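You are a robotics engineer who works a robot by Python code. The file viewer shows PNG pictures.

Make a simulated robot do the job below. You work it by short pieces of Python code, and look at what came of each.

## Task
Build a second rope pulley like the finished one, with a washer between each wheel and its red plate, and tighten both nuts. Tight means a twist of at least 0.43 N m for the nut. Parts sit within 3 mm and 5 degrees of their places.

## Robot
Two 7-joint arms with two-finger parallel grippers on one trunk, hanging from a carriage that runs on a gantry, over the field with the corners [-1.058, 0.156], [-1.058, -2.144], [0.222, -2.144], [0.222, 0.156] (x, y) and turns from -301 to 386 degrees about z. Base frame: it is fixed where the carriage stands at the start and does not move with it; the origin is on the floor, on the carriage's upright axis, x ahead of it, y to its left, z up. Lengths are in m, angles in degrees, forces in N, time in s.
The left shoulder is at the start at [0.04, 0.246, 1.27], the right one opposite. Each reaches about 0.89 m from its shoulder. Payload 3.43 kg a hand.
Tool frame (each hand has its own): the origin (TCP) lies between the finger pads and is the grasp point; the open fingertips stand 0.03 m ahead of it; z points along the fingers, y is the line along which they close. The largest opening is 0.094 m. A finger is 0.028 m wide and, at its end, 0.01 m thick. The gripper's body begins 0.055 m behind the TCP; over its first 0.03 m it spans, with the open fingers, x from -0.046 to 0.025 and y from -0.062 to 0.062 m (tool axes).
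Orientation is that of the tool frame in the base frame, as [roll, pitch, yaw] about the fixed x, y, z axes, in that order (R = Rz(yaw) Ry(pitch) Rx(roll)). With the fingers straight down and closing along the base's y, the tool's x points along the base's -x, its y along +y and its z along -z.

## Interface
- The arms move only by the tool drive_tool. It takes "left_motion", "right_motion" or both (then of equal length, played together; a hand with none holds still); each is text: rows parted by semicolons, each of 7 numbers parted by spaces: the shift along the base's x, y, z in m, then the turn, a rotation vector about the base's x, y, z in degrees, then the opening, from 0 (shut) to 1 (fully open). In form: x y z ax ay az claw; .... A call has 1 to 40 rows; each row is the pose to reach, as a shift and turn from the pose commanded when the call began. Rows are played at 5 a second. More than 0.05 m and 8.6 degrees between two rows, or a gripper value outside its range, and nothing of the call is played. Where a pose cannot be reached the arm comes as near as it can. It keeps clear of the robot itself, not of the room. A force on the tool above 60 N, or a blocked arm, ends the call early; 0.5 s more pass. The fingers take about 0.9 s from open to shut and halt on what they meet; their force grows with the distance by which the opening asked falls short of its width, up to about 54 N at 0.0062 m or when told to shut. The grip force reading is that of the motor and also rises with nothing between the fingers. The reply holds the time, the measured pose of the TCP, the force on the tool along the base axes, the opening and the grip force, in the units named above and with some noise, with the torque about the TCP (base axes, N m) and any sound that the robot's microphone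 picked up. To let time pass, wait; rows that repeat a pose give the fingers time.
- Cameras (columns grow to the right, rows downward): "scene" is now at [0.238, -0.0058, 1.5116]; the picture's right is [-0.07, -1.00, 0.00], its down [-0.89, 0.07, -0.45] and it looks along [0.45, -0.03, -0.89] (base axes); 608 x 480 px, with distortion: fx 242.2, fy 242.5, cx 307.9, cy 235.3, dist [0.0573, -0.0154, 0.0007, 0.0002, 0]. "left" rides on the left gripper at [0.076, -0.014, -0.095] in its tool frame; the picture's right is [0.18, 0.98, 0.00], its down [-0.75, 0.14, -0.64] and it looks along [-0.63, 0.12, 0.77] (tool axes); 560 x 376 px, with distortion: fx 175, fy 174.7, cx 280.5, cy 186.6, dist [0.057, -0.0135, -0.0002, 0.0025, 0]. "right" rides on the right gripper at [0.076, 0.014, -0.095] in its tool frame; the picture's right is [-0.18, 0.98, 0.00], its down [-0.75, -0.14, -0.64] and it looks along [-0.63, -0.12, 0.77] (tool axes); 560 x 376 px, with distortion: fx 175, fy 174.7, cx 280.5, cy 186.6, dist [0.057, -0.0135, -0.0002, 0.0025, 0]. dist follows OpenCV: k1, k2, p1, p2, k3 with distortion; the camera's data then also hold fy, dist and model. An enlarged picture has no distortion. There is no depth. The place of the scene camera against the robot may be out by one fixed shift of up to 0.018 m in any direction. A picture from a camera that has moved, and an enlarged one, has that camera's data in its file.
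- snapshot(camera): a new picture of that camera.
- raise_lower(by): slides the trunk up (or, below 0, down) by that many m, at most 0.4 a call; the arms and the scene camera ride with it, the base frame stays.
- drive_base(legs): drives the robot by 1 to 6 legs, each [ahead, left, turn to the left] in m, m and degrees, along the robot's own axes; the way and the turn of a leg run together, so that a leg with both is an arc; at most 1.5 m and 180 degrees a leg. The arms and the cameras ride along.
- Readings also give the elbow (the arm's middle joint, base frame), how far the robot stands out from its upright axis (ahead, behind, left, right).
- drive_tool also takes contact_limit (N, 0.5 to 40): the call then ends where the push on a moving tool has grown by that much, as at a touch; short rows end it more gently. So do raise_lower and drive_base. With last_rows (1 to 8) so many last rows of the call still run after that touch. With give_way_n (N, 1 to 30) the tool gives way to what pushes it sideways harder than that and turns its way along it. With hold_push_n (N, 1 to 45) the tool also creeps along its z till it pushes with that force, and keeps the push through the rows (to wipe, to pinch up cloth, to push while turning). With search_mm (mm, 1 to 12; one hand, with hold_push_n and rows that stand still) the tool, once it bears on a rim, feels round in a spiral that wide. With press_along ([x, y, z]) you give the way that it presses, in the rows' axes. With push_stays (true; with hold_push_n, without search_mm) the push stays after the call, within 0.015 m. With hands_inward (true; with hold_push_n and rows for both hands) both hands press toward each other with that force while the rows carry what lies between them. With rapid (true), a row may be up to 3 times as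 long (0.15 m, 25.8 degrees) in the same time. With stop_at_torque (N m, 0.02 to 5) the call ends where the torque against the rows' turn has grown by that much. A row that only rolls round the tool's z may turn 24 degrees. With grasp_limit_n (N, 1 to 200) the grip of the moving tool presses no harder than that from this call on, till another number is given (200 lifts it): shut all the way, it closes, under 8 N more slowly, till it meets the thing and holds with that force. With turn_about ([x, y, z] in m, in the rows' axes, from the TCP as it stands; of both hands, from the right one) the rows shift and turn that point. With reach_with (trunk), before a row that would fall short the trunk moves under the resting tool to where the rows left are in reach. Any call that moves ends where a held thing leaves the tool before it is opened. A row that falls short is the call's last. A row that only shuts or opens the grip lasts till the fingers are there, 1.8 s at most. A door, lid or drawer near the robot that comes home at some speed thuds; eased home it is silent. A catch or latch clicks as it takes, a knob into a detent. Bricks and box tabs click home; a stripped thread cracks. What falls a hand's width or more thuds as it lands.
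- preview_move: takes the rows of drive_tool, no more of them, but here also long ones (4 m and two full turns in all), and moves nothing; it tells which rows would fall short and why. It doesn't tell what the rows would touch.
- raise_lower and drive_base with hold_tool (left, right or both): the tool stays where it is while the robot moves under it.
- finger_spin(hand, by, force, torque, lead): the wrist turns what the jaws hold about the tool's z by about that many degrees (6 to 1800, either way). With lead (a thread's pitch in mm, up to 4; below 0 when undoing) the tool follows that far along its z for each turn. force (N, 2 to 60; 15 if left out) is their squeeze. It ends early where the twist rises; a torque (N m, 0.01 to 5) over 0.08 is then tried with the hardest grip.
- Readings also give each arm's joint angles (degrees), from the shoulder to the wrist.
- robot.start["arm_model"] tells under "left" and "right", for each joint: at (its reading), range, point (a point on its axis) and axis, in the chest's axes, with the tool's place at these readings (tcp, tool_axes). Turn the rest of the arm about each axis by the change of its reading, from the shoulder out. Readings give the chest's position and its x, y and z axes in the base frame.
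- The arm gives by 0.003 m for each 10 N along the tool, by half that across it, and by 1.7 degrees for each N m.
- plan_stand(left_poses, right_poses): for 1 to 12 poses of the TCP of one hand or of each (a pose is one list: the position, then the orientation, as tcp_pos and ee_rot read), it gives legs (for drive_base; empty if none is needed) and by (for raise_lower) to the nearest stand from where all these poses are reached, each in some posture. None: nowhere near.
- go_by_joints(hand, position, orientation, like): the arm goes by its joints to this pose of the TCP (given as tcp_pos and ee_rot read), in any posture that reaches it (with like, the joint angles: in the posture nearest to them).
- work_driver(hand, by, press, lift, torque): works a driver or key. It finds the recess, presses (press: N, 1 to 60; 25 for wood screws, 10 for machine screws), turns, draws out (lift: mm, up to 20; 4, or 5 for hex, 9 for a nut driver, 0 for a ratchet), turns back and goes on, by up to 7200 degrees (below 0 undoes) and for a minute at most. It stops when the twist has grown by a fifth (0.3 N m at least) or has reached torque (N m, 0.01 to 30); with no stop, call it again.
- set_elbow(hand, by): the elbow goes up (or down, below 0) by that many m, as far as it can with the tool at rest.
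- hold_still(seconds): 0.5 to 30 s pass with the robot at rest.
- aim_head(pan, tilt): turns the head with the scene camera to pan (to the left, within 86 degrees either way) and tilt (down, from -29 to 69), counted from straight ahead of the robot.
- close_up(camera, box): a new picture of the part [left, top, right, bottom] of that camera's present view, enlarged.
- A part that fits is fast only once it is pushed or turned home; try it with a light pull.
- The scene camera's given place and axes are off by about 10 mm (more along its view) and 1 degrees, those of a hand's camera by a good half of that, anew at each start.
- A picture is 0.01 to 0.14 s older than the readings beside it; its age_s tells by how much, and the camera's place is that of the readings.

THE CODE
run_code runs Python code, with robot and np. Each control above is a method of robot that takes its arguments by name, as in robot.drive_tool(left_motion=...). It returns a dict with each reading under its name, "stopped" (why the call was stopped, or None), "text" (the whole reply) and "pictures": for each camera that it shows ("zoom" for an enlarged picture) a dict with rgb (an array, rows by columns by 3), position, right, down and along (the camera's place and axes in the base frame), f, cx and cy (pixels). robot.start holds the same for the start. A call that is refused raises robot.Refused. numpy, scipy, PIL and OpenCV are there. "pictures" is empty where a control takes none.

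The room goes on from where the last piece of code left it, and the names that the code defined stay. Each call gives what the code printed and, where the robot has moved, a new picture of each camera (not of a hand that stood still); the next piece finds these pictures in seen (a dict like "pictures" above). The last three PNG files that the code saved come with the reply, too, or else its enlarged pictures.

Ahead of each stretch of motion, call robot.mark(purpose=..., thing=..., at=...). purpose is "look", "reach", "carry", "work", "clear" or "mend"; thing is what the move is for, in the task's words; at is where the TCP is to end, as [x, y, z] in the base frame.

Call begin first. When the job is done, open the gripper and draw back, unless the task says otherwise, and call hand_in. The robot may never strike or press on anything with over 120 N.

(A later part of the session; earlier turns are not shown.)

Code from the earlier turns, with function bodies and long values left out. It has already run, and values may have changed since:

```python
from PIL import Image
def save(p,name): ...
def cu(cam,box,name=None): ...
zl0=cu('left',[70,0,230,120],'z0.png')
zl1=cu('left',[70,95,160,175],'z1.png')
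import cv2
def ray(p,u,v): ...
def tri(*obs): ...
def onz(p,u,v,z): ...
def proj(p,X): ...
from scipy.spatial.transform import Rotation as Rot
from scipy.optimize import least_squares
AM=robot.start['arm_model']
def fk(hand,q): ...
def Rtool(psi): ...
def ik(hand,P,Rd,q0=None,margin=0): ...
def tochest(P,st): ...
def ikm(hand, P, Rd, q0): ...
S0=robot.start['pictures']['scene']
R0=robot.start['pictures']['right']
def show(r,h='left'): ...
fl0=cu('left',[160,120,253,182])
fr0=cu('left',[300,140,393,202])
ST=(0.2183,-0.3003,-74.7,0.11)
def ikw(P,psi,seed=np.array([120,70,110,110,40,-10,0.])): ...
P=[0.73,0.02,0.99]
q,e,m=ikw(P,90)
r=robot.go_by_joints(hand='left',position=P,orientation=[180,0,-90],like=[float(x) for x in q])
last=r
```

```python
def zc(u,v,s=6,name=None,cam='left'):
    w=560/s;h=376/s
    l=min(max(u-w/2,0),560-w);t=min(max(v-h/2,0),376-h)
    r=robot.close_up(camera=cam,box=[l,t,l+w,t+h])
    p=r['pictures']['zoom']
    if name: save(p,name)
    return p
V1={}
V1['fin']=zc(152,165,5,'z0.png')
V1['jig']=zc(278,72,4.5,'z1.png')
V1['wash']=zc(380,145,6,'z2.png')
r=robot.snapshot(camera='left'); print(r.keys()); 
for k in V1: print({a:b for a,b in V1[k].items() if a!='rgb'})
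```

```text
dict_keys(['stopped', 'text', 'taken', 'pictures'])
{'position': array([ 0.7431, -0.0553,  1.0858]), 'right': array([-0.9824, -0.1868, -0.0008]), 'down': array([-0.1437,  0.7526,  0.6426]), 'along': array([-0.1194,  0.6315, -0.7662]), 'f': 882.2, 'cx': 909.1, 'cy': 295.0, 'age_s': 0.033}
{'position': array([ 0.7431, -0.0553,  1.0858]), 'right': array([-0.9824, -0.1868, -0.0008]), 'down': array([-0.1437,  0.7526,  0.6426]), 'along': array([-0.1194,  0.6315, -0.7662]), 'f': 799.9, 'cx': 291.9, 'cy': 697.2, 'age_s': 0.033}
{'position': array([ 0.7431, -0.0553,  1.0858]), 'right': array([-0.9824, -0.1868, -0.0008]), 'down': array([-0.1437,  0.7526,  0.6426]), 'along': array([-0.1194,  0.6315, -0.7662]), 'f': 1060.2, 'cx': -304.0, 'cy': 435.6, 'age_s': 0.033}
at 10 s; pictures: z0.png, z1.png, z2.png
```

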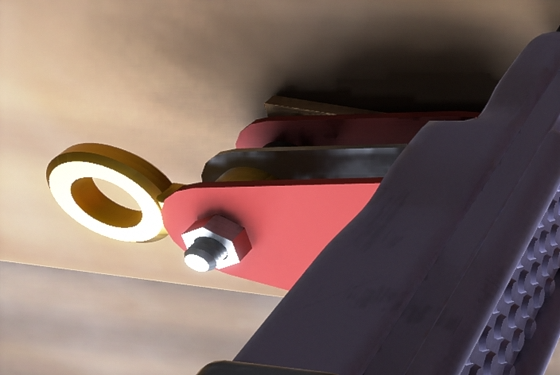

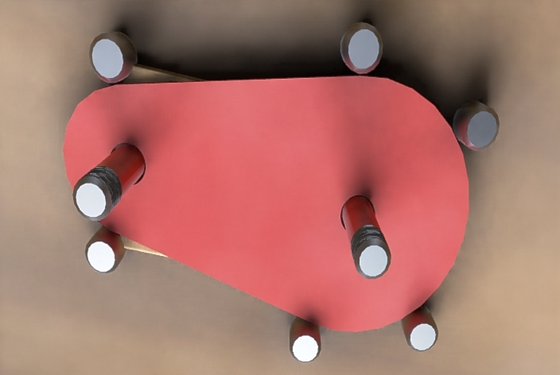

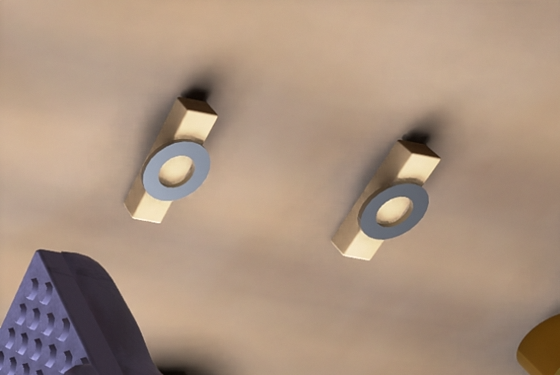

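```python
from scipy.ndimage import map_coordinates, gaussian_filter
L0=robot.start['pictures']['left']
Rt0=np.array(AM['left']['tool_axes']).T
def camR(p):
    M=np.array([p['right'],p['down'],p['along']]).T
    U,_,Vt=np.linalg.svd(M); return U@Vt
RC=Rt0.T@camR(L0); TC=np.array([0.076,-0.0138,-0.0946])
def toolpose(p):
    R=camR(p)@RC.T; return p['position']-R@TC,R
CAL=np.zeros(6)
def cor(p,c=None):
    c=CAL if c is None else c
    t,R=toolpose(p); Rc=R@Rot.from_rotvec(c[3:]).as_matrix()@RC
    q=dict(p); q['position']=t+R@(TC+c[:3]); q['right'],q['down'],q['along']=Rc.T
    return q
def intool(p,c=None):
    c=CAL if c is None else c
    Rc=Rot.from_rotvec(c[3:]).as_matrix()@RC
    q=dict(p); q['position']=TC+c[:3]; q['right'],q['down'],q['along']=Rc.T
    return q
print(toolpose(V1['jig'])[0])
for p,u,v in [(fl0,353,96),(fl0,361,270),(fr0,232,96),(fr0,161,247)]:
    print(onz(intool(p),u,v,0.03))
def projN(p,X):
    d=X-p['position']; z=d@p['along']
    return np.stack([p['cx']+p['f']*(d@p['right'])/z,p['cy']+p['f']*(d@p['down'])/z],-1)
def fitc(p,C,r,w=0.001,arc=None,it=3,fixr=False):
    # horizontal circle near centre C, radius r in (corrected) picture p
    im=gaussian_filter(p['rgb'].astype(float),(0.8,0.8,0)); C=np.array(C,float)
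    th=np.radians(np.arange(0,360,4.) if arc is None else np.array(arc,float))
    D=np.stack([np.cos(th),np.sin(th),0*th],-1)
    for k in range(it):
        rs=r+np.linspace(-w,w,41)
        X=C+D[:,None]*rs[None,:,None]; uv=projN(p,X)
        ok=((uv>1)&(uv<np.array(im.shape[1::-1])-2)).all((1,2))
        S=np.stack([map_coordinates(im[...,c],[uv[...,1],uv[...,0]],order=1) for c in range(3)],-1)
        G=gaussian_filter(np.linalg.norm(np.gradient(S,axis=1),axis=-1),(0,1.2)); j=G.argmax(1)
        E=X[np.arange(len(th)),j][ok]
        s=least_squares(lambda a:(np.hypot(E[:,0]-a[0],E[:,1]-a[1])-(r if fixr else a[2]))*1000,[C[0],C[1],r],loss='cauchy',f_scale=0.08)
        C[:2]=s.x[:2]
        if not fixr: r=s.x[2]
        w=max(w*0.6,0.0004)
    return C,r,float(np.mean(abs(s.fun)<0.15))
def draw(p,circs,name,pts=()):
    im=cv2.resize(p['rgb'],None,fx=2,fy=2,interpolation=cv2.INTER_CUBIC)
    th=np.radians(np.arange(0,360,6.))
    for C,r in circs:
        for u,v in projN(p,np.array(C)+r*np.stack([np.cos(th),np.sin(th),0*th],-1)):
            cv2.circle(im,(int(round(2*u+.5)),int(round(2*v+.5))),1,(0,255,0),-1)
    for X in pts:
        u,v=projN(p,np.array(X)); cv2.drawMarker(im,(int(round(2*u+.5)),int(round(2*v+.5))),(255,0,255),cv2.MARKER_CROSS,12,1)
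    Image.fromarray(im).save(name)
J=V1['jig'];W=V1['wash']
pairs=dict(A=((zl1,174,199),(J,374,261)),B=((zl1,240,328),(J,91,200)),Ab=((zl1,265,147),(J,358,216)),Bb=((zl1,317,270),(J,127,163)),
 p1=((zl1,159,81),(J,483,129)),p2=((zl1,297,104),(J,423,336)),p3=((zl1,347,182),(J,305,348)),p4=((zl1,360,290),(J,100,257)),p5=((zl1,172,156),(J,364,47)),p6=((zl1,262,276),(J,107,58)),
 wf=((zl0,193,195),(W,176,171)),wn=((zl0,143,35),(W,394,211)))
for k,v in pairs.items(): print(k,tri(*v))
```

```text
[0.7291 0.0207 0.9912]
[ 0.0133 -0.0485  0.03  ]
[-0.0123 -0.0483  0.03  ]
[0.0137 0.0445 0.03  ]
[-0.0124  0.044   0.03  ]
A (array([ 0.7173, -0.0218,  0.8948]), [1.9, 1.9])
B (array([ 0.7766, -0.022 ,  0.8949]), [2.3, 2.3])
Ab (array([ 0.7173, -0.0225,  0.8451]), [2.3, 2.3])
Bb (array([ 0.7772, -0.0228,  0.845 ]), [2.3, 2.3])
p1 (array([ 0.6926, -0.0468,  0.8515]), [2.7, 2.7])
p2 (array([0.693 , 0.0016, 0.85  ]), [2.4, 2.4])
p3 (array([0.7246, 0.0106, 0.8509]), [2.5, 2.5])
p4 (array([ 0.7815, -0.0019,  0.8508]), [3.0, 3.0])
p5 (array([ 0.7247, -0.056 ,  0.852 ]), [2.3, 2.3])
p6 (array([ 0.7814, -0.0433,  0.8511]), [2.9, 2.9])
wf (array([0.603 , 0.0368, 0.8445]), [2.9, 2.9])
wn (array([0.5432, 0.0367, 0.8443]), [3.0, 3.0])
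at 10 s; pictures: none, as the robot has not moved
```

```python
OBS=[]  # name, picture, u, v, sigma(px)
FING=[(fl0,353,96,1,-.047),(fl0,361,270,-1,-.047),(fr0,232,96,1,.047),(fr0,161,247,-1,.047)]
PT={k:tri(*v)[0] for k,v in pairs.items()}
def addc(name,p,r,uv=None,w=0.001,arc=None,z=None,fixr=False):
    q=cor(p); z=PT[name][2] if z is None else z
    C0=PT[name] if uv is None else onz(q,uv[0],uv[1],z)
    C,rr,good=fitc(q,C0,r,w,arc,fixr=fixr)
    u,v=projN(q,C)
    OBS[:]=[o for o in OBS if not(o[0]==name and o[1] is p)]
    OBS.append((name,p,u,v,0.7))
    if name not in PT: PT[name]=C
    print(name,'uv %.1f %.1f'%(u,v),C,'r %.2f'%(rr*1000),'good %.2f'%good)
    return C,rr
cs={}
for k,v in pairs.items():
    if k in('Ab','Bb'):
        for p,u,vv in v: OBS.append((k,p,u,vv,4))
        continue
    for p,u,vv in v:
        cs.setdefault(id(p),[]).append(addc(k,p,0.008 if k[0]=='w' else 0.003,(u,vv),w=0.0008))
def BA(verbose=True):
    global CAL
    names=sorted({o[0] for o in OBS}); ix={n:i for i,n in enumerate(names)}
    key=lambda p:tuple(np.r_[p['position'],p['along']])
    views=sorted({key(o[1]) for o in OBS}); vx={v:i for i,v in enumerate(views)}
    tp=[toolpose(o[1]) for o in OBS]; t=np.array([a for a,b in tp]); R=np.array([b for a,b in tp])
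    pi=np.array([ix[o[0]] for o in OBS]); vi=np.array([vx[key(o[1])] for o in OBS])
    xy=np.array([[(o[2]-o[1]['cx'])/o[1]['f'],(o[3]-o[1]['cy'])/o[1]['f']] for o in OBS]); wt=np.array([o[1]['f']/o[4] for o in OBS])
    P0=np.array([PT[n] for n in names]); n=len(names)
    def f(x):
        c=x[:6];P=x[8:8+3*n].reshape(-1,3); dv=x[8+3*n:].reshape(-1,3)
        Rc=Rot.from_rotvec(c[3:]).as_matrix()@RC
        d=(np.einsum('nji,nj->ni',R,P[pi]-t-dv[vi])-TC-c[:3])@Rc
        res=[((d[:,:2]/d[:,2:]-xy)*wt[:,None]).ravel()]
        for p,u,v,sx,y in FING:
            res.append((projN(intool(p,c),np.array([sx*x[6],y+np.sign(y)*x[7],0.03]))-[u,v])/2.5)
        res+= [c[:3]/0.006,c[3:]/0.012,[x[7]/0.0005],(P-P0).ravel()/0.02,dv.ravel()/0.0001]
        return np.concatenate(res)
    s=least_squares(f,np.r_[CAL,0.013,0,P0.ravel(),np.zeros(3*len(views))],x_scale=0.001,loss='soft_l1',f_scale=1.5)
    CAL=s.x[:6].copy()
    for nme,P in zip(names,s.x[8:8+3*n].reshape(-1,3)): PT[nme]=P
    e=np.linalg.norm(s.fun[:2*len(OBS)].reshape(-1,2),axis=1)
    sd=np.sqrt(np.diag(np.linalg.inv(s.jac.T@s.jac)))
    print('CAL mm',CAL[:3]*1000,'deg',np.degrees(CAL[3:]),'sd',sd[:3]*1000,'fw',s.x[6:8],'rms',np.sqrt((e**2).mean()).round(2),'bad',[(OBS[i][0],i,round(e[i],1)) for i in np.where(e>3)[0]],'maxdv',abs(s.x[8+3*n:]).max())
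    print('finger res',s.fun[2*len(OBS):2*len(OBS)+2*len(FING)].round(1))
    if verbose:
        for nme in (names if verbose is True else verbose): print(' ',nme,PT[nme])
draw(cor(zl1),cs[id(zl1)],'z0.png');draw(cor(J),cs[id(J)],'z1.png')
BA()
```

```text
A uv 171.3 198.8 [ 0.7158 -0.0238  0.8948] r 2.91 good 0.61
A uv 372.9 260.4 [ 0.7191 -0.0208  0.8948] r 2.97 good 1.00
B uv 239.2 328.7 [ 0.7746 -0.023   0.8949] r 2.89 good 0.56
B uv 90.4 199.8 [ 0.7787 -0.0208  0.8949] r 3.00 good 1.00
p1 uv 157.8 83.2 [ 0.6916 -0.0496  0.8515] r 3.35 good 0.62
p1 uv 482.8 129.1 [ 0.6948 -0.0453  0.8515] r 3.73 good 0.62
p2 uv 294.4 105.3 [ 0.6918 -0.001   0.85  ] r 3.46 good 0.67
p2 uv 422.3 336.5 [0.6951 0.0031 0.85  ] r 3.49 good 0.98
p3 uv 345.3 182.6 [0.7228 0.0086 0.8509] r 3.74 good 0.53
p3 uv 305.0 348.2 [0.7268 0.012  0.8509] r 3.49 good 0.97
p4 uv 358.7 290.8 [ 0.779  -0.0034  0.8508] r 3.82 good 0.51
p4 uv 100.9 256.3 [ 0.7839 -0.0005  0.8508] r 3.52 good 1.00
p5 uv 170.7 155.7 [ 0.7229 -0.0579  0.852 ] r 3.40 good 0.60
p5 uv 363.2 48.8 [ 0.7267 -0.0544  0.852 ] r 3.50 good 1.00
p6 uv 261.2 276.6 [ 0.7789 -0.0448  0.8511] r 4.03 good 0.50
p6 uv 107.1 58.3 [ 0.7839 -0.0418  0.8511] r 3.51 good 1.00
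wf uv 193.0 195.9 [0.6013 0.0345 0.8445] r 8.20 good 0.51
wf uv 176.0 171.4 [0.6055 0.0383 0.8445] r 7.87 good 0.97
wn uv 142.9 35.9 [0.5414 0.034  0.8443] r 8.29 good 0.51
wn uv 394.0 211.7 [0.5462 0.0382 0.8443] r 7.87 good 0.86
CAL mm [ 2.1602  1.0633 -0.6229] deg [-0.3508 -0.7517  0.0201] sd [0.9921 0.3183 1.2113] fw [ 0.0132 -0.    ] rms 0.4 bad [] maxdv 4.733140014206563e-06
finger res [ 0.1 -0.1 -0.1  0.6 -0.4 -0.   0.7 -0.4]
  A [ 0.717  -0.0206  0.8966]
  Ab [ 0.717  -0.0202  0.8471]
  B [ 0.7764 -0.0206  0.8966]
  Bb [ 0.7767 -0.0207  0.8469]
  p1 [ 0.6928 -0.0445  0.8545]
  p2 [0.693  0.0037 0.8532]
  p3 [0.7244 0.0126 0.8537]
  p4 [ 0.7811 -0.      0.8535]
  p5 [ 0.7243 -0.0536  0.8546]
  p6 [ 0.7809 -0.0411  0.8539]
  wf [0.603  0.0393 0.8472]
  wn [0.5435 0.0394 0.8471]
at 10 s; pictures: z0.png, z1.png
```

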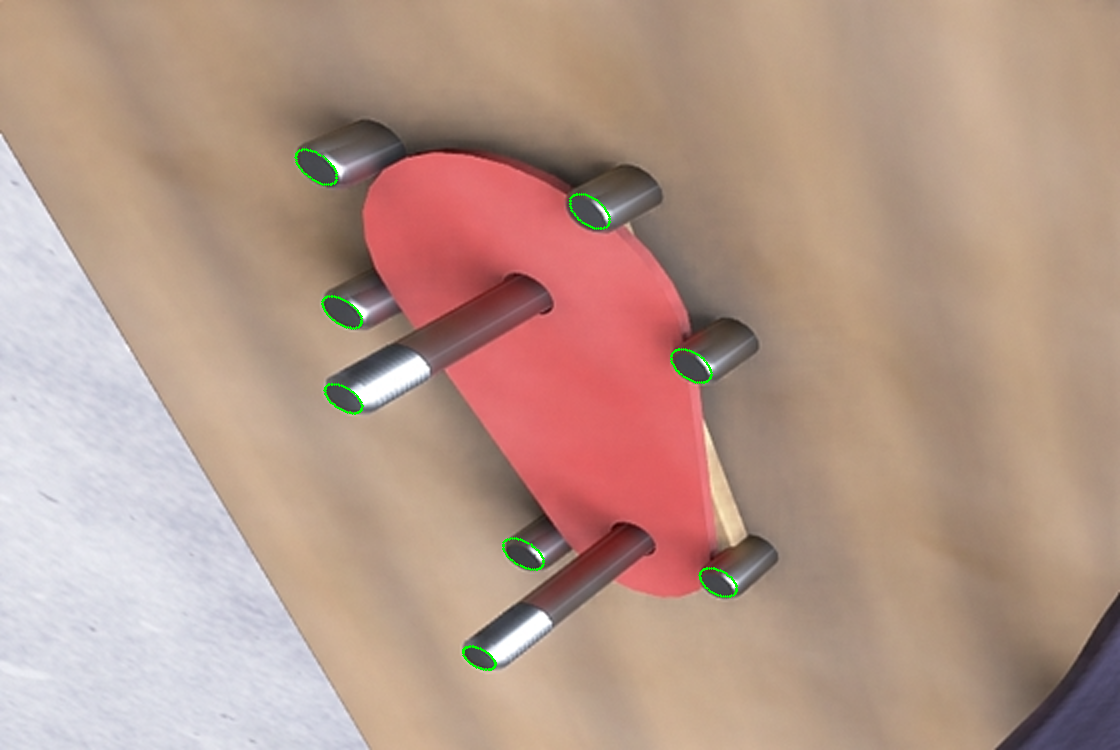

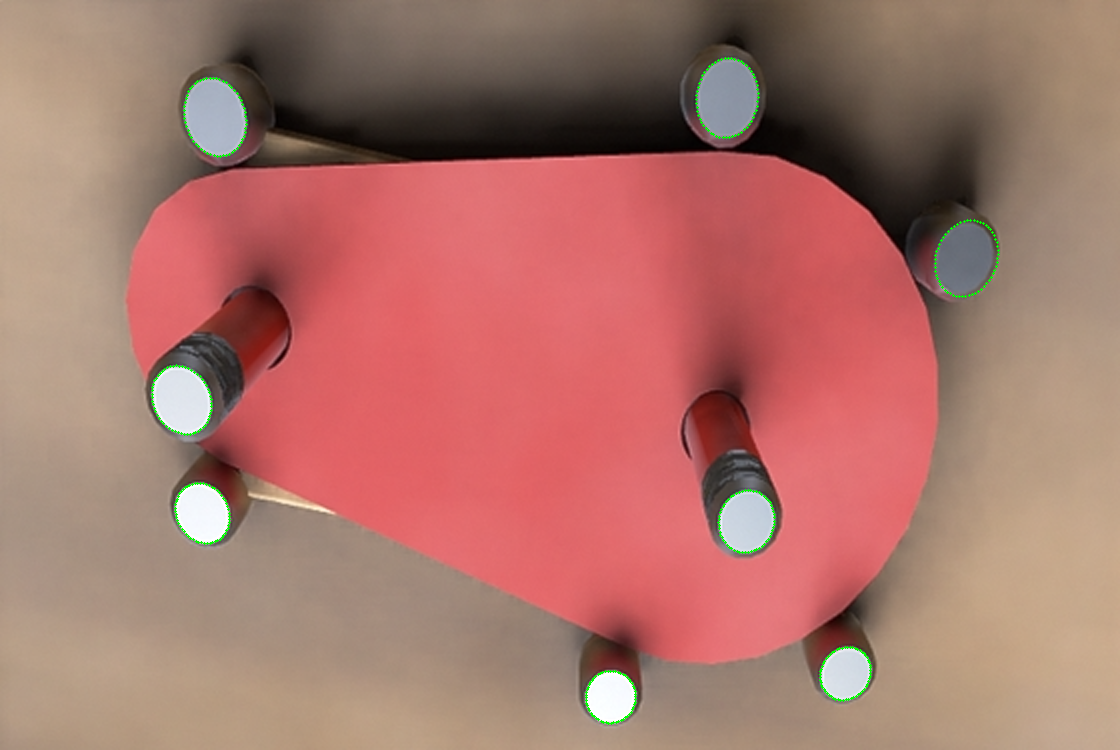

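```python
V1['white']=zc(458,80,5);V1['blue']=zc(515,95,5.5);V1['eye']=zc(444,162);V1['n1']=zc(183,101);V1['n2']=zc(102,73);V1['red']=zc(414,200);V1['grey']=zc(322,187)
def now():
    p=robot.snapshot(camera='left')['pictures']['left']
    return toolpose(p)
def zat(X,s=6,name=None):
    p=robot.snapshot(camera='left')['pictures']['left']
    u,v=proj(cor(p),X); return zc(u,v,s,name)
OPEN=1.0
def rows_for(wps,step=0.035,astep=7.5,blend=True,hold=0):
    # wps: list of (pos, psi or R, opening); smooth path from the measured pose
    t,R=now()
    psi0=np.degrees(np.arctan2(-R[1,0],-R[0,0]))%360
    tilt0=Rot.from_matrix(R@Rtool(psi0).T).as_rotvec()
    K=np.array([np.r_[t,psi0,OPEN,1]]+[np.r_[w[0],w[1],w[2],0] for w in wps])
    d=np.diff(K,axis=0)
    L=np.maximum(np.maximum(np.linalg.norm(d[:,:3],axis=1)/step,abs(d[:,3])/astep),0.5)
    S=np.r_[0,np.cumsum(L)]; tot=S[-1]
    n=int(np.ceil(tot))+(2 if tot>1 else 0)
    v=np.minimum(1,np.minimum(np.arange(1,n+1),np.arange(n,0,-1))/3.0+1e-9) if n>=5 else np.ones(n)
    s=np.cumsum(v)/v.sum()*tot
    ev=lambda s:np.stack([np.interp(s,S,K[:,i]) for i in range(6)],-1)
    hw=np.minimum(0.6,np.minimum(s,tot-s)) if blend else 0*s
    Q=(ev(s-hw)+2*ev(s)+ev(s+hw))/4
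    rows=[]
    for q in Q:
        Rq=Rot.from_rotvec(tilt0*q[5]).as_matrix()@Rtool(q[3])
        rows.append(np.r_[q[:3]-t,np.degrees(Rot.from_matrix(Rq@R.T).as_rotvec()),np.clip(q[4],0,1)])
    rows+=[rows[-1]]*hold
    return '; '.join(' '.join('%.5f'%x for x in r) for r in rows)
def go(wps,step=0.035,astep=7.5,hold=0,**kw):
    global OPEN,last
    m=rows_for(wps,step,astep,hold=hold)
    r=robot.drive_tool(left_motion=m,**kw); OPEN=wps[-1][2]; last=r
    rep(r); return r
def rep(r):
    show(r); t,R=now(); psi=np.degrees(np.arctan2(-R[1,0],-R[0,0]))%360
    print('   tcp',t,'psi %.2f'%psi,'tilt',np.degrees(R[:2,2]).round(2),'tip',t+0.03*R[:,2])
    ex=[l for l in r['text'].split('\n') if not l.startswith(('left_','right_','clock','trunk','robot x','stands','chest','head'))]
    if ex: print('   ',ex)
wp=[([0.603,0.039,0.93],90,0.36),([0.603,0.039,0.90],90,0.34)]
print(robot.preview_move(left_motion=rows_for(wp))['text'])
robot.mark(purpose='reach',thing='washer',at=[0.603,0.039,0.873])
r=go(wp)
V2={}
V2['wf']=zat(PT['wf'],6,'z0.png');V2['wn']=zat(PT['wn'],6);V2['f']=zc(276,163,5,'z1.png');V2['A']=zat(PT['A'],5,'z2.png');V2['p']=zat(PT['p2'],5)
```

```text
every row is in reach
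t 11.5 stop: None pos [0.6041, 0.0391, 0.8998] rot [-179.8, -0.1, -90.2] F [0.8, 0.8, 0.1] T [0.03, 0.01, -0.03] w 0.0325 gf 0.1 q [128.0, 98.2, 90.3, 107.9, 54.8, -15.9, -126.7]
   tcp [0.6037 0.0376 0.8989] psi 89.77 tilt [ 0.11 -0.08] tip [0.6037 0.0376 0.8689]
    ["left joints allow a turn about the tool's z of: [40.0, -300.0]"]
at 11 s; pictures: scene, left, z0.png, z1.png, z2.png
```

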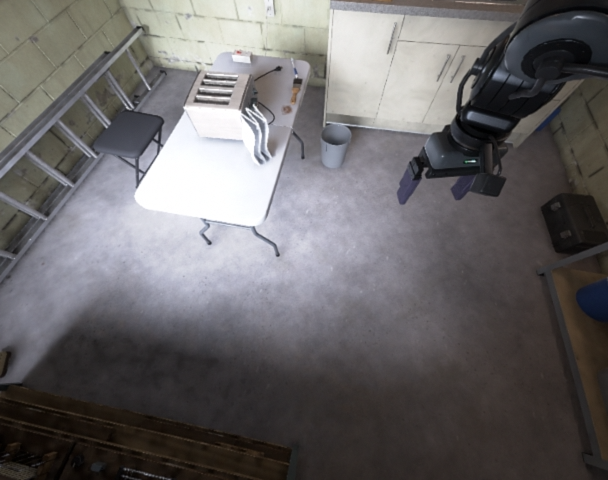

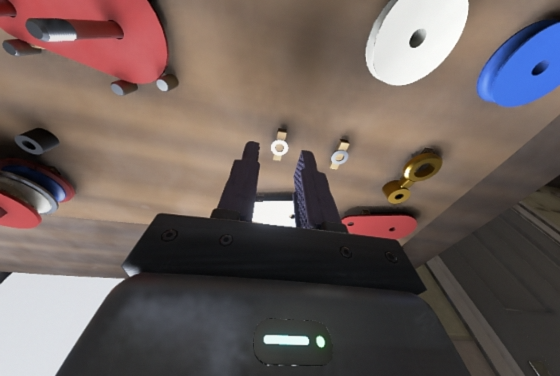

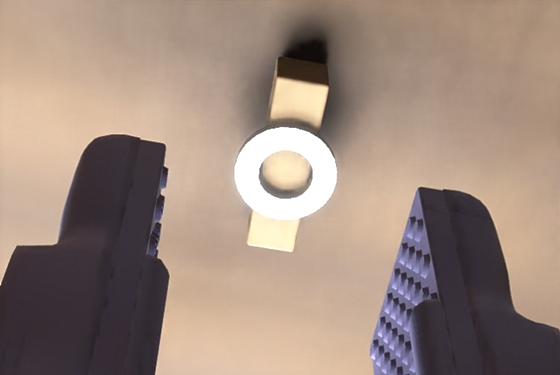

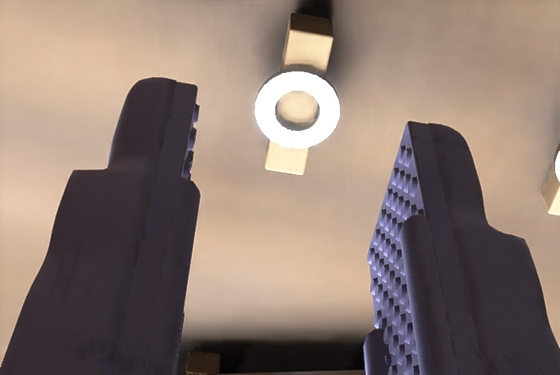

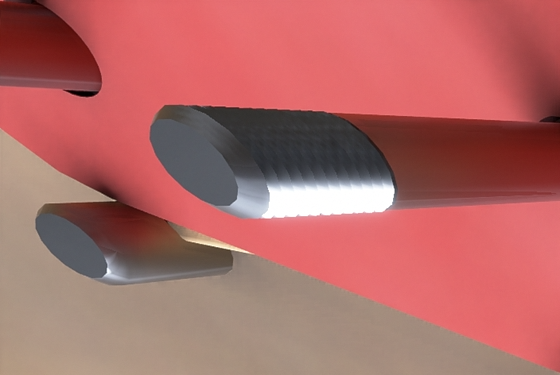

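```python
c1=addc('wf',V2['wf'],0.008,(286,173))
c2=addc('wn',V2['wn'],0.008,w=0.002)
c3=addc('A',V2['A'],0.003,(194,162),w=0.0005)
c4=addc('p4',V2['A'],0.0035,(71,245),w=0.0005)
c5=addc('p2',V2['p'],0.0035,w=0.0012);c6=addc('p3',V2['p'],0.0035,w=0.0012)
# weights: pixel sigma grows with the enlargement at the rim
OBS[:]=[(n,p,u,v,max(s,p['f']/1200)) for n,p,u,v,s in OBS]
FING+= [(V2['wf'],165,144,1,-.01625),(V2['wf'],418,187,1,.01625)]
draw(cor(V2['p']),[c5,c6],'z0.png');draw(cor(V2['A']),[c3,c4],'z1.png')
BA()
V2['fin']=zc(45,185,4,'z2.png');V2['white']=zc(415,42,4);V2['blue']=zc(520,65,4);V2['eye']=zc(413,178,5);V2['sp']=zc(36,142);V2['red']=zc(380,225)
```

```text
wf uv 285.3 174.6 [0.6026 0.0372 0.8472] r 7.92 good 1.00
wn uv 286.4 176.3 [0.5438 0.0373 0.8471] r 7.85 good 1.00
A uv 194.0 163.0 [ 0.714  -0.0221  0.8966] r 2.90 good 0.96
p4 uv 71.2 245.7 [ 0.7788 -0.0017  0.8535] r 3.42 good 0.93
p2 uv 281.9 181.7 [0.6921 0.0029 0.8532] r 2.55 good 0.43
p3 uv 63.8 213.4 [0.7235 0.0127 0.8537] r 3.37 good 0.34
CAL mm [ 2.3858  0.755  -2.6621] deg [-0.2375 -0.4427 -0.2986] sd [0.7646 0.2342 0.8607] fw [0.0134 0.0006] rms 1.93 bad [('A', np.int64(0), np.float64(4.0)), ('p2', np.int64(11), np.float64(3.4)), ('p3', np.int64(13), np.float64(7.8))] maxdv 4.0542000249686975e-05
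finger res [ 0.3 -1.1 -0.6 -0.1 -0.4  0.7  0.3  0.3  0.9 -0.  -0.4  0.2]
  A [ 0.7172 -0.0218  0.8961]
  Ab [ 0.7175 -0.0216  0.8469]
  B [ 0.7773 -0.0214  0.8966]
  Bb [ 0.7776 -0.0217  0.8465]
  p1 [ 0.6932 -0.0461  0.8546]
  p2 [0.6931 0.0027 0.8539]
  p3 [0.7244 0.0125 0.8549]
  p4 [ 0.782  -0.001   0.8533]
  p5 [ 0.725  -0.0551  0.8544]
  p6 [ 0.782  -0.0423  0.8535]
  wf [0.6026 0.0373 0.8469]
  wn [0.543  0.0368 0.847 ]
at 11 s; pictures: z0.png, z1.png, z2.png
```

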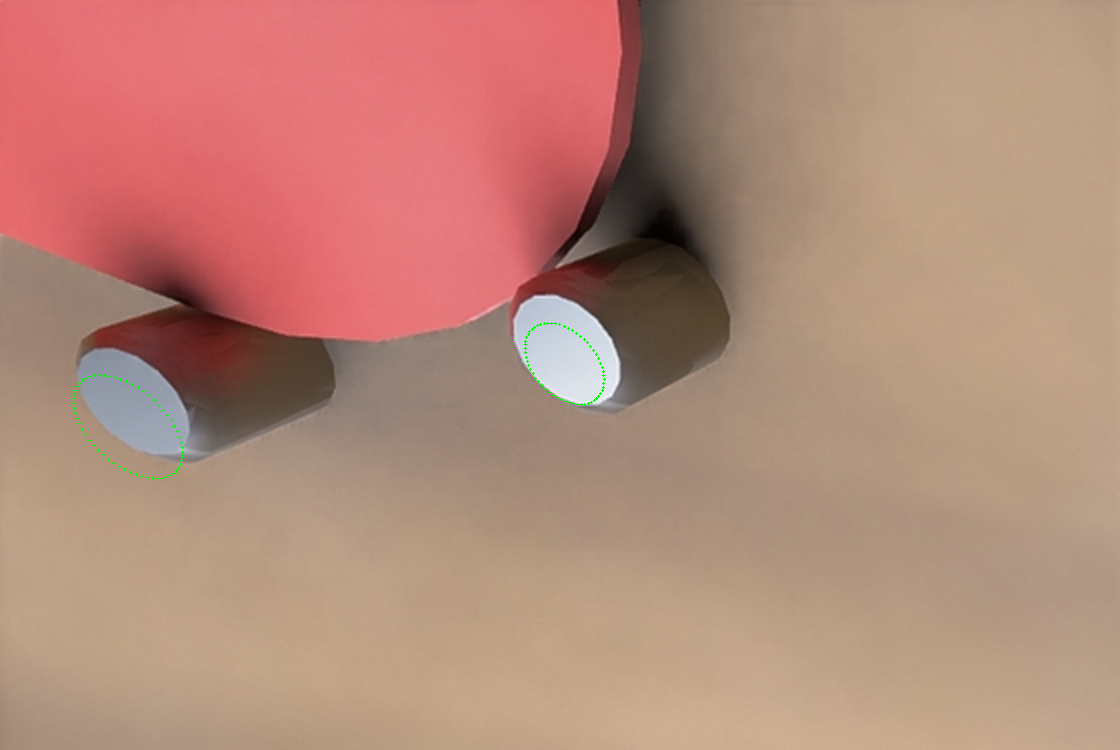

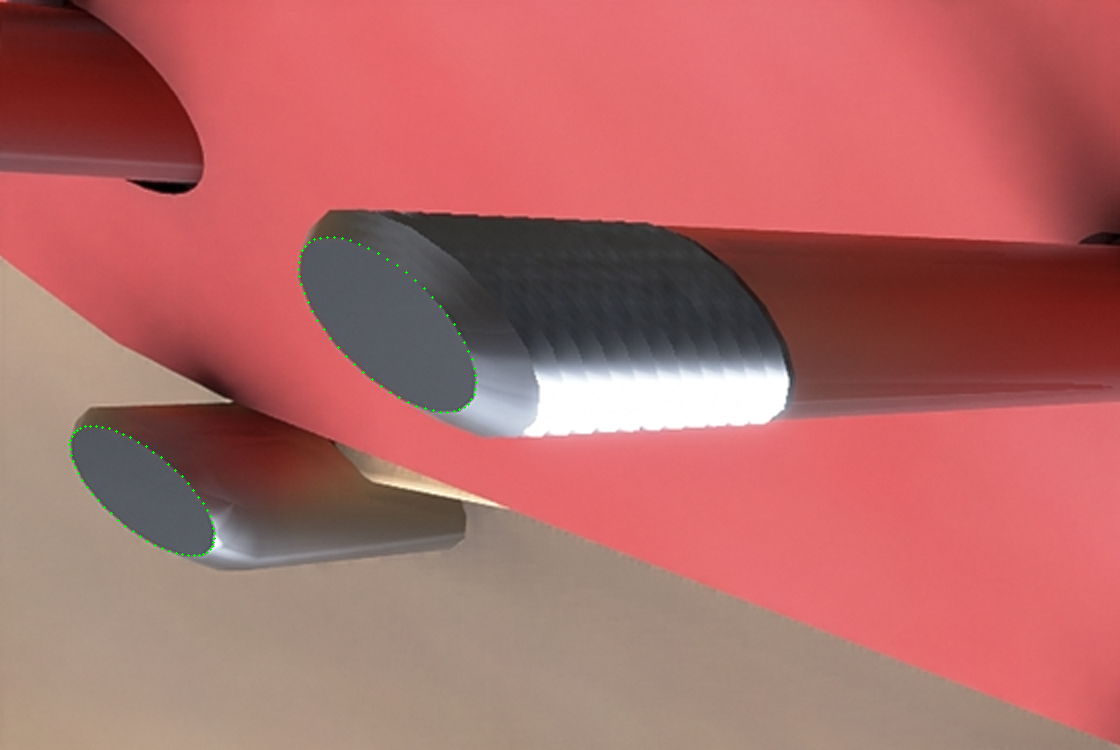

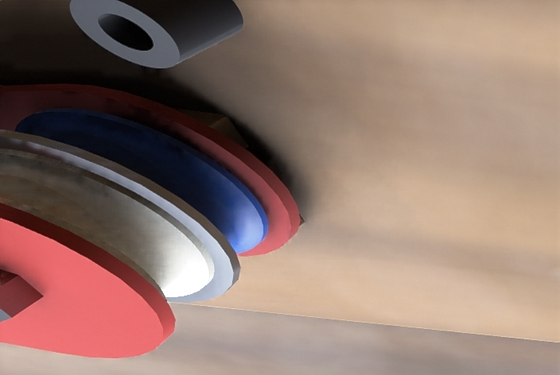

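```python
c5=addc('p2',V2['p'],0.0035,(283,175),w=0.0006);c6=addc('p3',V2['p'],0.0035,(67,200),w=0.0006)
OBS[:]=[(n,p,u,v,max(s,1.5) if (p is zl1 or p is zl0) else s) for n,p,u,v,s in OBS]
BA()
def mont(ps,name):
    ims=[p['rgb'] for p in ps]
    while len(ims)%2: ims.append(np.zeros_like(ims[0]))
    Image.fromarray(np.vstack([np.hstack(ims[i:i+2]) for i in range(0,len(ims),2)])).save(name)
mont([V1['white'],V2['white'],V1['blue'],V2['blue']],'z0.png');mont([V1['eye'],V2['eye'],V1['red'],V2['red']],'z1.png');print(V1['eye']['rgb'].shape)
```

```text
p2 uv 283.1 174.9 [0.6928 0.0018 0.8539] r 3.46 good 1.00
p3 uv 66.6 200.7 [0.7234 0.0107 0.8549] r 3.45 good 0.96
CAL mm [ 1.9559  0.8351 -2.5707] deg [-0.2107 -0.3246 -0.3241] sd [0.8121 0.2464 0.9198] fw [0.0134 0.0006] rms 0.53 bad [] maxdv 3.524182674947227e-05
finger res [ 0.2 -1.3 -0.7 -0.2 -0.5  0.8  0.3  0.4  1.  -0.1 -0.6  0.2]
  A [ 0.7172 -0.0215  0.8959]
  Ab [ 0.7174 -0.0217  0.8465]
  B [ 0.7772 -0.0213  0.8961]
  Bb [ 0.7777 -0.0217  0.8459]
  p1 [ 0.6931 -0.0462  0.8542]
  p2 [0.6932 0.0022 0.853 ]
  p3 [0.7246 0.0115 0.8531]
  p4 [ 0.7819 -0.0009  0.8532]
  p5 [ 0.7249 -0.0552  0.854 ]
  p6 [ 0.7822 -0.0422  0.853 ]
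  wf [0.6025 0.0373 0.8467]
  wn [0.5432 0.0367 0.8469]
(375, 560, 3)
at 11 s; pictures: z0.png, z1.png
```

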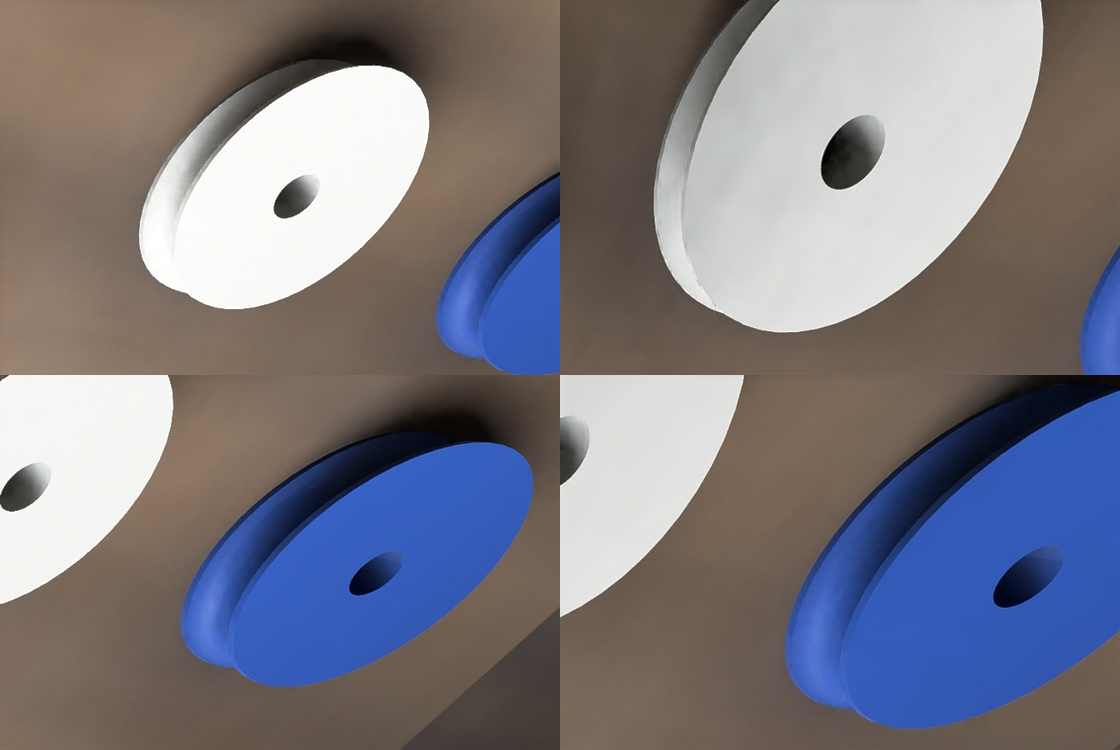

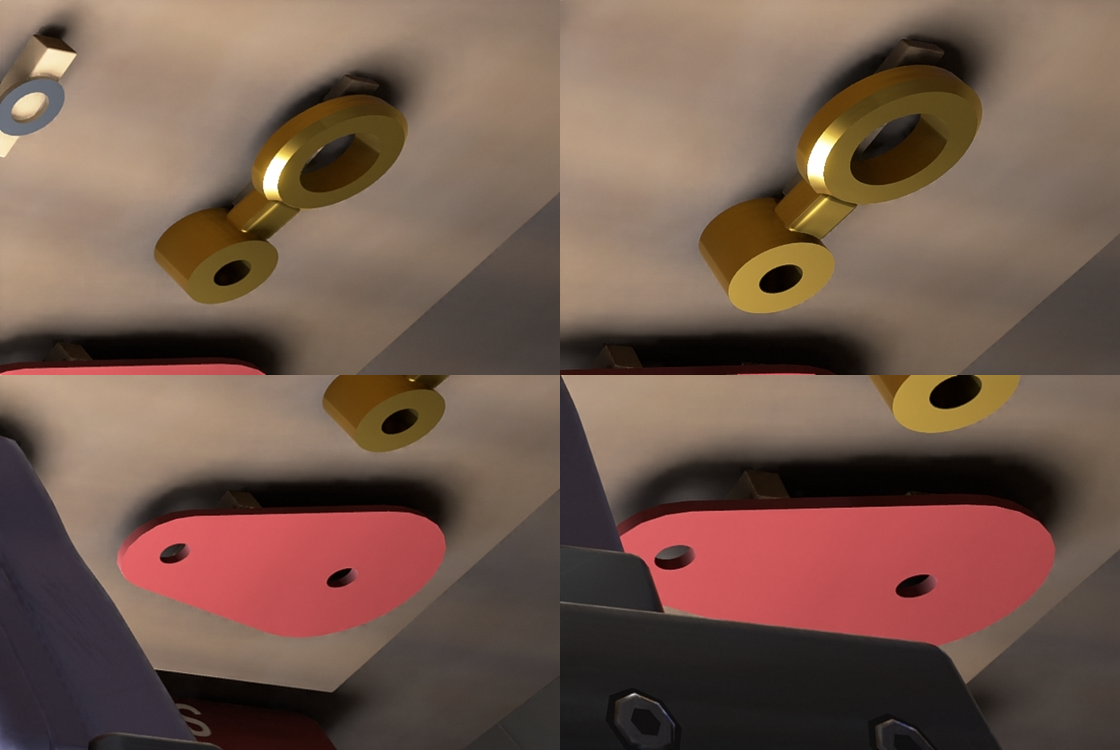

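```python
new=dict(white=((V1['white'],296,196),(V2['white'],293,152)),blue=((V1['blue'],376,198),(V2['blue'],468,201)),
 eye=((V1['eye'],232,272),(V2['eye'],221,279)),redB=((V1['red'],174,178),(V2['red'],114,182)),redA=((V1['red'],343,202),(V2['red'],357,210)))
for k,v in new.items():
    PT[k]=tri(*[(cor(p),u,vv) for p,u,vv in v])[0]
    for p,u,vv in v: addc(k,p,0.0043,(u,vv),w=0.0007)
BA()
print(fitc(cor(V1['white']),PT['white'],0.025,0.002),fitc(cor(V1['blue']),PT['blue'],0.025,0.001),fitc(cor(V2['eye']),PT['eye'],0.011,0.001))
print('washer hole',fitc(cor(V2['wf']),PT['wf'],0.0042,0.0006))
q=cor(V2['wf'])
a=onz(q,275,78,0.8453);b=onz(q,329,86,0.8453);print(a,b)
for z in (.835,.837,.839): print(z,onz(q,278,56,z),onz(q,327,64,z))
qt=intool(V2['f'])
# pad studs on the +y finger
for u,v in [(404,148),(402,161),(372,250)]:
    o,d=ray(qt,u,v); print(o+d*(0.016-o[1])/d[1])
```

```text
white uv 296.0 196.4 [ 0.5338 -0.0527  0.8524] r 4.45 good 0.99
white uv 292.2 152.7 [ 0.5341 -0.0524  0.8524] r 4.46 good 0.99
blue uv 375.4 198.3 [ 0.4458 -0.053   0.8532] r 4.44 good 0.92
blue uv 467.8 201.8 [ 0.4468 -0.0527  0.8532] r 4.40 good 0.96
eye uv 231.8 272.6 [0.4617 0.0698 0.852 ] r 4.43 good 0.80
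eye uv 220.3 278.7 [0.4626 0.0692 0.852 ] r 4.41 good 0.93
redB uv 174.2 178.3 [0.4866 0.1325 0.8462] r 4.35 good 0.70
redB uv 114.3 182.3 [0.4874 0.1318 0.8462] r 4.42 good 0.91
redA uv 341.1 202.8 [0.4264 0.1325 0.8458] r 4.29 good 0.58
redA uv 355.4 211.0 [0.4274 0.1318 0.8458] r 4.35 good 0.80
CAL mm [ 2.8515  0.9693 -3.4619] deg [-0.1299 -0.4259 -0.3603] sd [0.7744 0.2487 0.897 ] fw [0.0135 0.0008] rms 0.51 bad [] maxdv 0.00022251514842131756
finger res [ 0.2 -1.4 -0.7 -0.2 -1.   1.  -0.3  0.6  0.2 -0.2 -0.4  0.4]
  A [ 0.7173 -0.0222  0.897 ]
  Ab [ 0.7176 -0.0222  0.8477]
  B [ 0.7773 -0.0218  0.8974]
  Bb [ 0.7778 -0.0222  0.8473]
  blue [ 0.4437 -0.0536  0.8515]
  eye [0.4612 0.0694 0.8519]
  p1 [ 0.6934 -0.0467  0.8555]
  p2 [0.6933 0.0017 0.854 ]
  p3 [0.7248 0.011  0.8542]
  p4 [ 0.7821 -0.0014  0.8545]
  p5 [ 0.7252 -0.0557  0.8554]
  p6 [ 0.7823 -0.0427  0.8544]
  redA [0.4263 0.1319 0.8462]
  redB [0.4868 0.1318 0.8468]
  wf [0.6025 0.0368 0.8473]
  white [ 0.5333 -0.0532  0.852 ]
  wn [0.5429 0.0364 0.8473]
(array([ 0.5331, -0.0533,  0.852 ]), np.float64(0.024886940813550792), 0.9444444444444444) (array([ 0.4433, -0.0537,  0.8515]), np.float64(0.024869342747551534), 0.7888888888888889) (array([0.4616, 0.0692, 0.8519]), np.float64(0.010937569333369255), 0.9222222222222223)
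washer hole (array([0.6026, 0.0367, 0.8473]), np.float64(0.0042219082555158445), 1.0)
[0.6068 0.0224 0.8453] [0.5986 0.0221 0.8453]
0.835 [0.6063 0.0231 0.835 ] [0.5985 0.0229 0.835 ]
0.837 [0.6064 0.0223 0.837 ] [0.5987 0.0222 0.837 ]
0.839 [0.6066 0.0215 0.839 ] [0.5989 0.0214 0.839 ]
[0.0132 0.016  0.0219]
[0.0116 0.016  0.0206]
[-0.0074  0.016   0.0224]
at 11 s; pictures: none, as the robot has not moved
```

```python
def grip(o,limit=None,n=1):
    global OPEN,last
    kw={} if limit is None else dict(grasp_limit_n=limit)
    r=robot.drive_tool(left_motion='; '.join(['0 0 0 0 0 0 %.3f'%o]*n),**kw); OPEN=o; last=r; rep(r); return r
r=go([([0.6025,0.0368,0.873],90,0.27)],step=0.012)
V3={'w':zat(PT['wf'],6,'z0.png')}
print(fitc(cor(V3['w']),PT['wf'],0.008,0.001))
```

```text
t 13.4 stop: None pos [0.6023, 0.0367, 0.8731] rot [-179.7, -0.2, -89.7] F [-0.9, 0.1, 0.6] T [0.0, 0.0, 0.03] w 0.0258 gf 0.1 q [130.2, 100.8, 91.8, 104.5, 51.0, -16.5, -124.7]
   tcp [0.603  0.0373 0.8729] psi 90.26 tilt [ 0.13 -0.07] tip [0.603  0.0373 0.8429]
    ["left joints allow a turn about the tool's z of: [50.0, -300.0]"]
(array([0.6026, 0.0382, 0.8473]), np.float64(0.00803188612331254), 1.0)
at 13 s; pictures: scene, left, z0.png
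```

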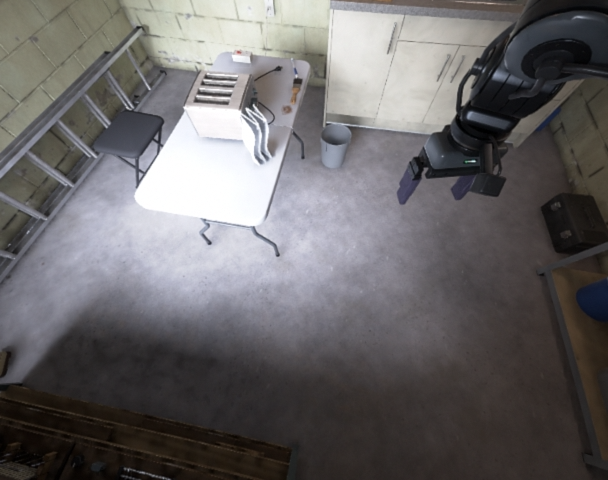

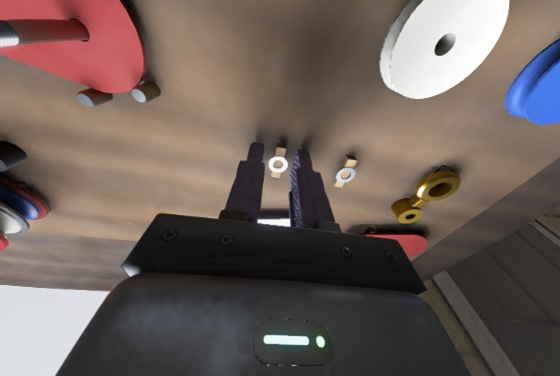

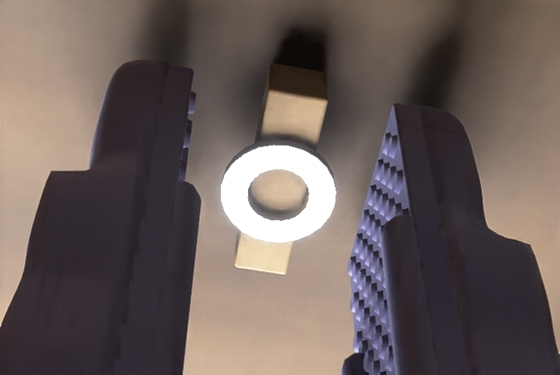

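```python
r=grip(0,10)
V4={'w':zat(PT['wf'],6,'z0.png'),'wn':zat(PT['wn']),'p':zat((PT['p2']+PT['p3'])/2,5),'white':zat(PT['white']),'eye':zat(PT['eye'])}
print(fitc(cor(V4['w']),PT['wf']+[0,0.001,0],0.008,0.001))
```

```text
t 14.6 stop: None pos [0.6027, 0.0377, 0.8726] rot [-179.7, -0.2, -89.7] F [0.6, 0.4, 0.5] T [0.02, -0.02, -0.02] w 0.0153 gf 12.4 q [130.2, 100.7, 91.7, 104.7, 51.1, -16.5, -124.8]
   tcp [0.604  0.0372 0.8727] psi 90.29 tilt [ 0.22 -0.24] tip [0.6041 0.0371 0.8427]
    ["left joints allow a turn about the tool's z of: [50.0, -300.0]"]
(array([0.604 , 0.0381, 0.8473]), np.float64(0.007972975655793536), 0.7222222222222222)
at 15 s; pictures: scene, left, z0.png
```

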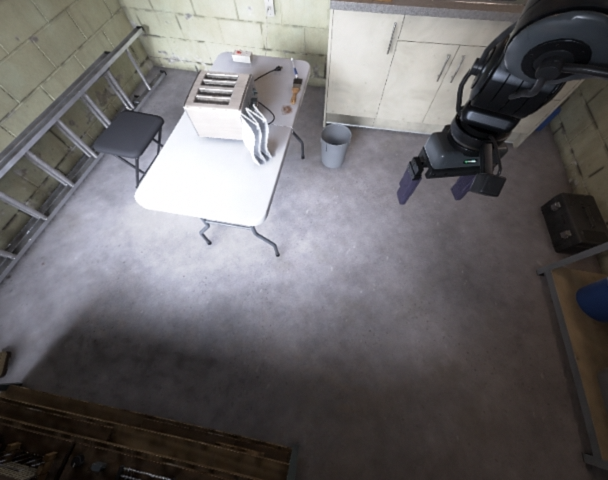

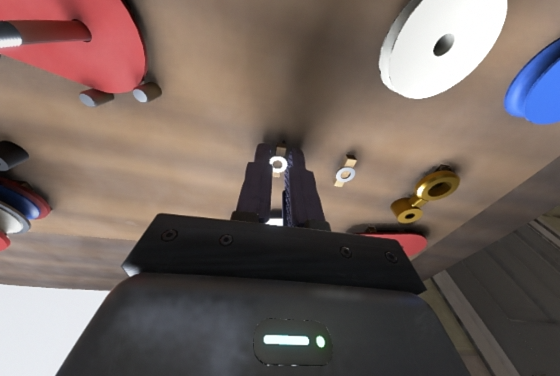

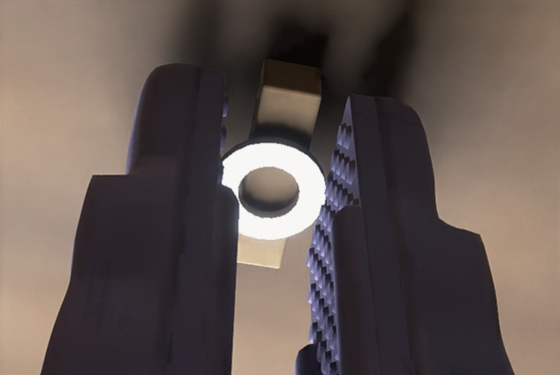

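```python
CMD=[np.array([0.6029,0.0373,0.8728]),Rot.from_euler('xyz',[-179.75,-0.18,-89.72],degrees=True).as_matrix()]
print('cmd tilt',np.degrees(CMD[1][:2,2]))
import inspect
def rows_for(wps,step=0.035,astep=7.5,blend=True,hold=0):
    t,R=CMD
    psi0=np.degrees(np.arctan2(-R[1,0],-R[0,0]))%360
    tilt0=Rot.from_matrix(R@Rtool(psi0).T).as_rotvec()
    K=np.array([np.r_[t,psi0,OPEN,1]]+[np.r_[w[0],w[1],w[2],0] for w in wps])
    d=np.diff(K,axis=0)
    L=np.maximum(np.maximum(np.linalg.norm(d[:,:3],axis=1)/np.array([w[3] if len(w)>3 else step for w in wps]),abs(d[:,3])/astep),0.5)
    S=np.r_[0,np.cumsum(L)]; tot=S[-1]
    n=int(np.ceil(tot))+(2 if tot>2 else 0)
    v=np.minimum(1,np.minimum(np.arange(1,n+1),np.arange(n,0,-1))/3.0+1e-9) if n>=5 else np.ones(n)
    s=np.cumsum(v)/v.sum()*tot
    ev=lambda s:np.stack([np.interp(s,S,K[:,i]) for i in range(6)],-1)
    hw=np.clip(np.minimum(s,tot-s),0,0.8) if blend else 0*s
    Q=(ev(s-hw)+2*ev(s)+ev(s+hw))/4
    rows=[]
    for q in Q:
        Rq=Rot.from_rotvec(tilt0*q[5]).as_matrix()@Rtool(q[3])
        rows.append(np.r_[q[:3]-t,np.degrees(Rot.from_matrix(Rq@R.T).as_rotvec()),np.clip(q[4],0,1)])
    rows+=[rows[-1]]*hold
    return '; '.join(' '.join('%.5f'%x for x in r) for r in rows)
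def meas(r):
    t,R=now(); return (t+np.array(r['left_tcp_pos']))/2, Rot.from_euler('xyz',r['left_ee_rot'],degrees=True).as_matrix()
def go(wps,step=0.035,astep=7.5,hold=0,**kw):
    global OPEN,last
    m=rows_for(wps,step,astep,hold=hold)
    r=robot.drive_tool(left_motion=m,**kw); OPEN=wps[-1][2]; last=r
    CMD[0]=np.array(wps[-1][0],float); CMD[1]=Rtool(wps[-1][1])
    t,R=meas(r)
    if r['stopped'] or np.linalg.norm(t-CMD[0])>0.003:
        print('   !! short of aim by',t-CMD[0])
        if np.linalg.norm((t-CMD[0])[:2])<0.0015: CMD[0][2]=t[2]
        else: CMD[0]=t; CMD[1]=R
    rep(r); return r
for nme,p in [('wn',V4['wn'])]: addc(nme,p,0.008,w=0.002)
for nme,p,rr in [('p2',V4['p'],.0035),('p3',V4['p'],.0035),('white',V4['white'],.00445),('eye',V4['eye'],.00445)]: addc(nme,p,rr,w=0.0022)
PT['held']=np.array([0.604,0.0381,0.8473]);addc('held',V4['w'],0.0042,w=0.0006)
A=PT['A']
robot.mark(purpose='carry',thing='washer',at=[0.7173,-0.0226,0.879])
r=go([([0.603,0.0373,0.92],90,0,0.02),([0.64,0.02,0.955],90,0),([A[0],A[1]-0.0008,0.955],90,0),([A[0],A[1]-0.0008,0.930],90,0,0.012)])
V5={'w':zc(277,158,6,'z0.png'),'jig':zat([0.74,-0.022,0.854],3,'z1.png'),'B':zat(PT['B'])}
for k in ['p1','p2','p3','p4','p5','p6']: V5[k]=zat(PT[k])
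```

```text
cmd tilt [ 0.2509 -0.1788]
wn uv 272.8 189.6 [0.5444 0.037  0.8473] r 7.87 good 1.00
p2 uv 403.4 183.8 [0.694  0.0029 0.854 ] r 3.48 good 1.00
p3 uv 149.1 210.6 [0.7254 0.0122 0.8542] r 3.48 good 0.94
white uv 255.9 202.5 [ 0.5347 -0.0519  0.852 ] r 4.49 good 0.98
eye uv 272.0 185.1 [0.4635 0.0697 0.8519] r 4.43 good 0.99
held uv 268.2 192.5 [0.604  0.0381 0.8473] r 4.25 good 0.94
t 17.2 stop: None pos [0.7161, -0.0235, 0.9303] rot [179.6, 0.4, -90.2] F [-0.6, -0.6, 0.3] T [0.04, -0.02, -0.02] w 0.0153 gf 12.4 q [130.2, 79.2, 95.0, 110.9, 44.9, -7.5, -111.9]
   tcp [ 0.7189 -0.0229  0.9308] psi 89.78 tilt [-0.41  0.33] tip [ 0.7187 -0.0227  0.9008]
    ["left joints allow a turn about the tool's z of: [60.0, -280.0]"]
at 17 s; pictures: scene, left, z0.png, z1.png
```

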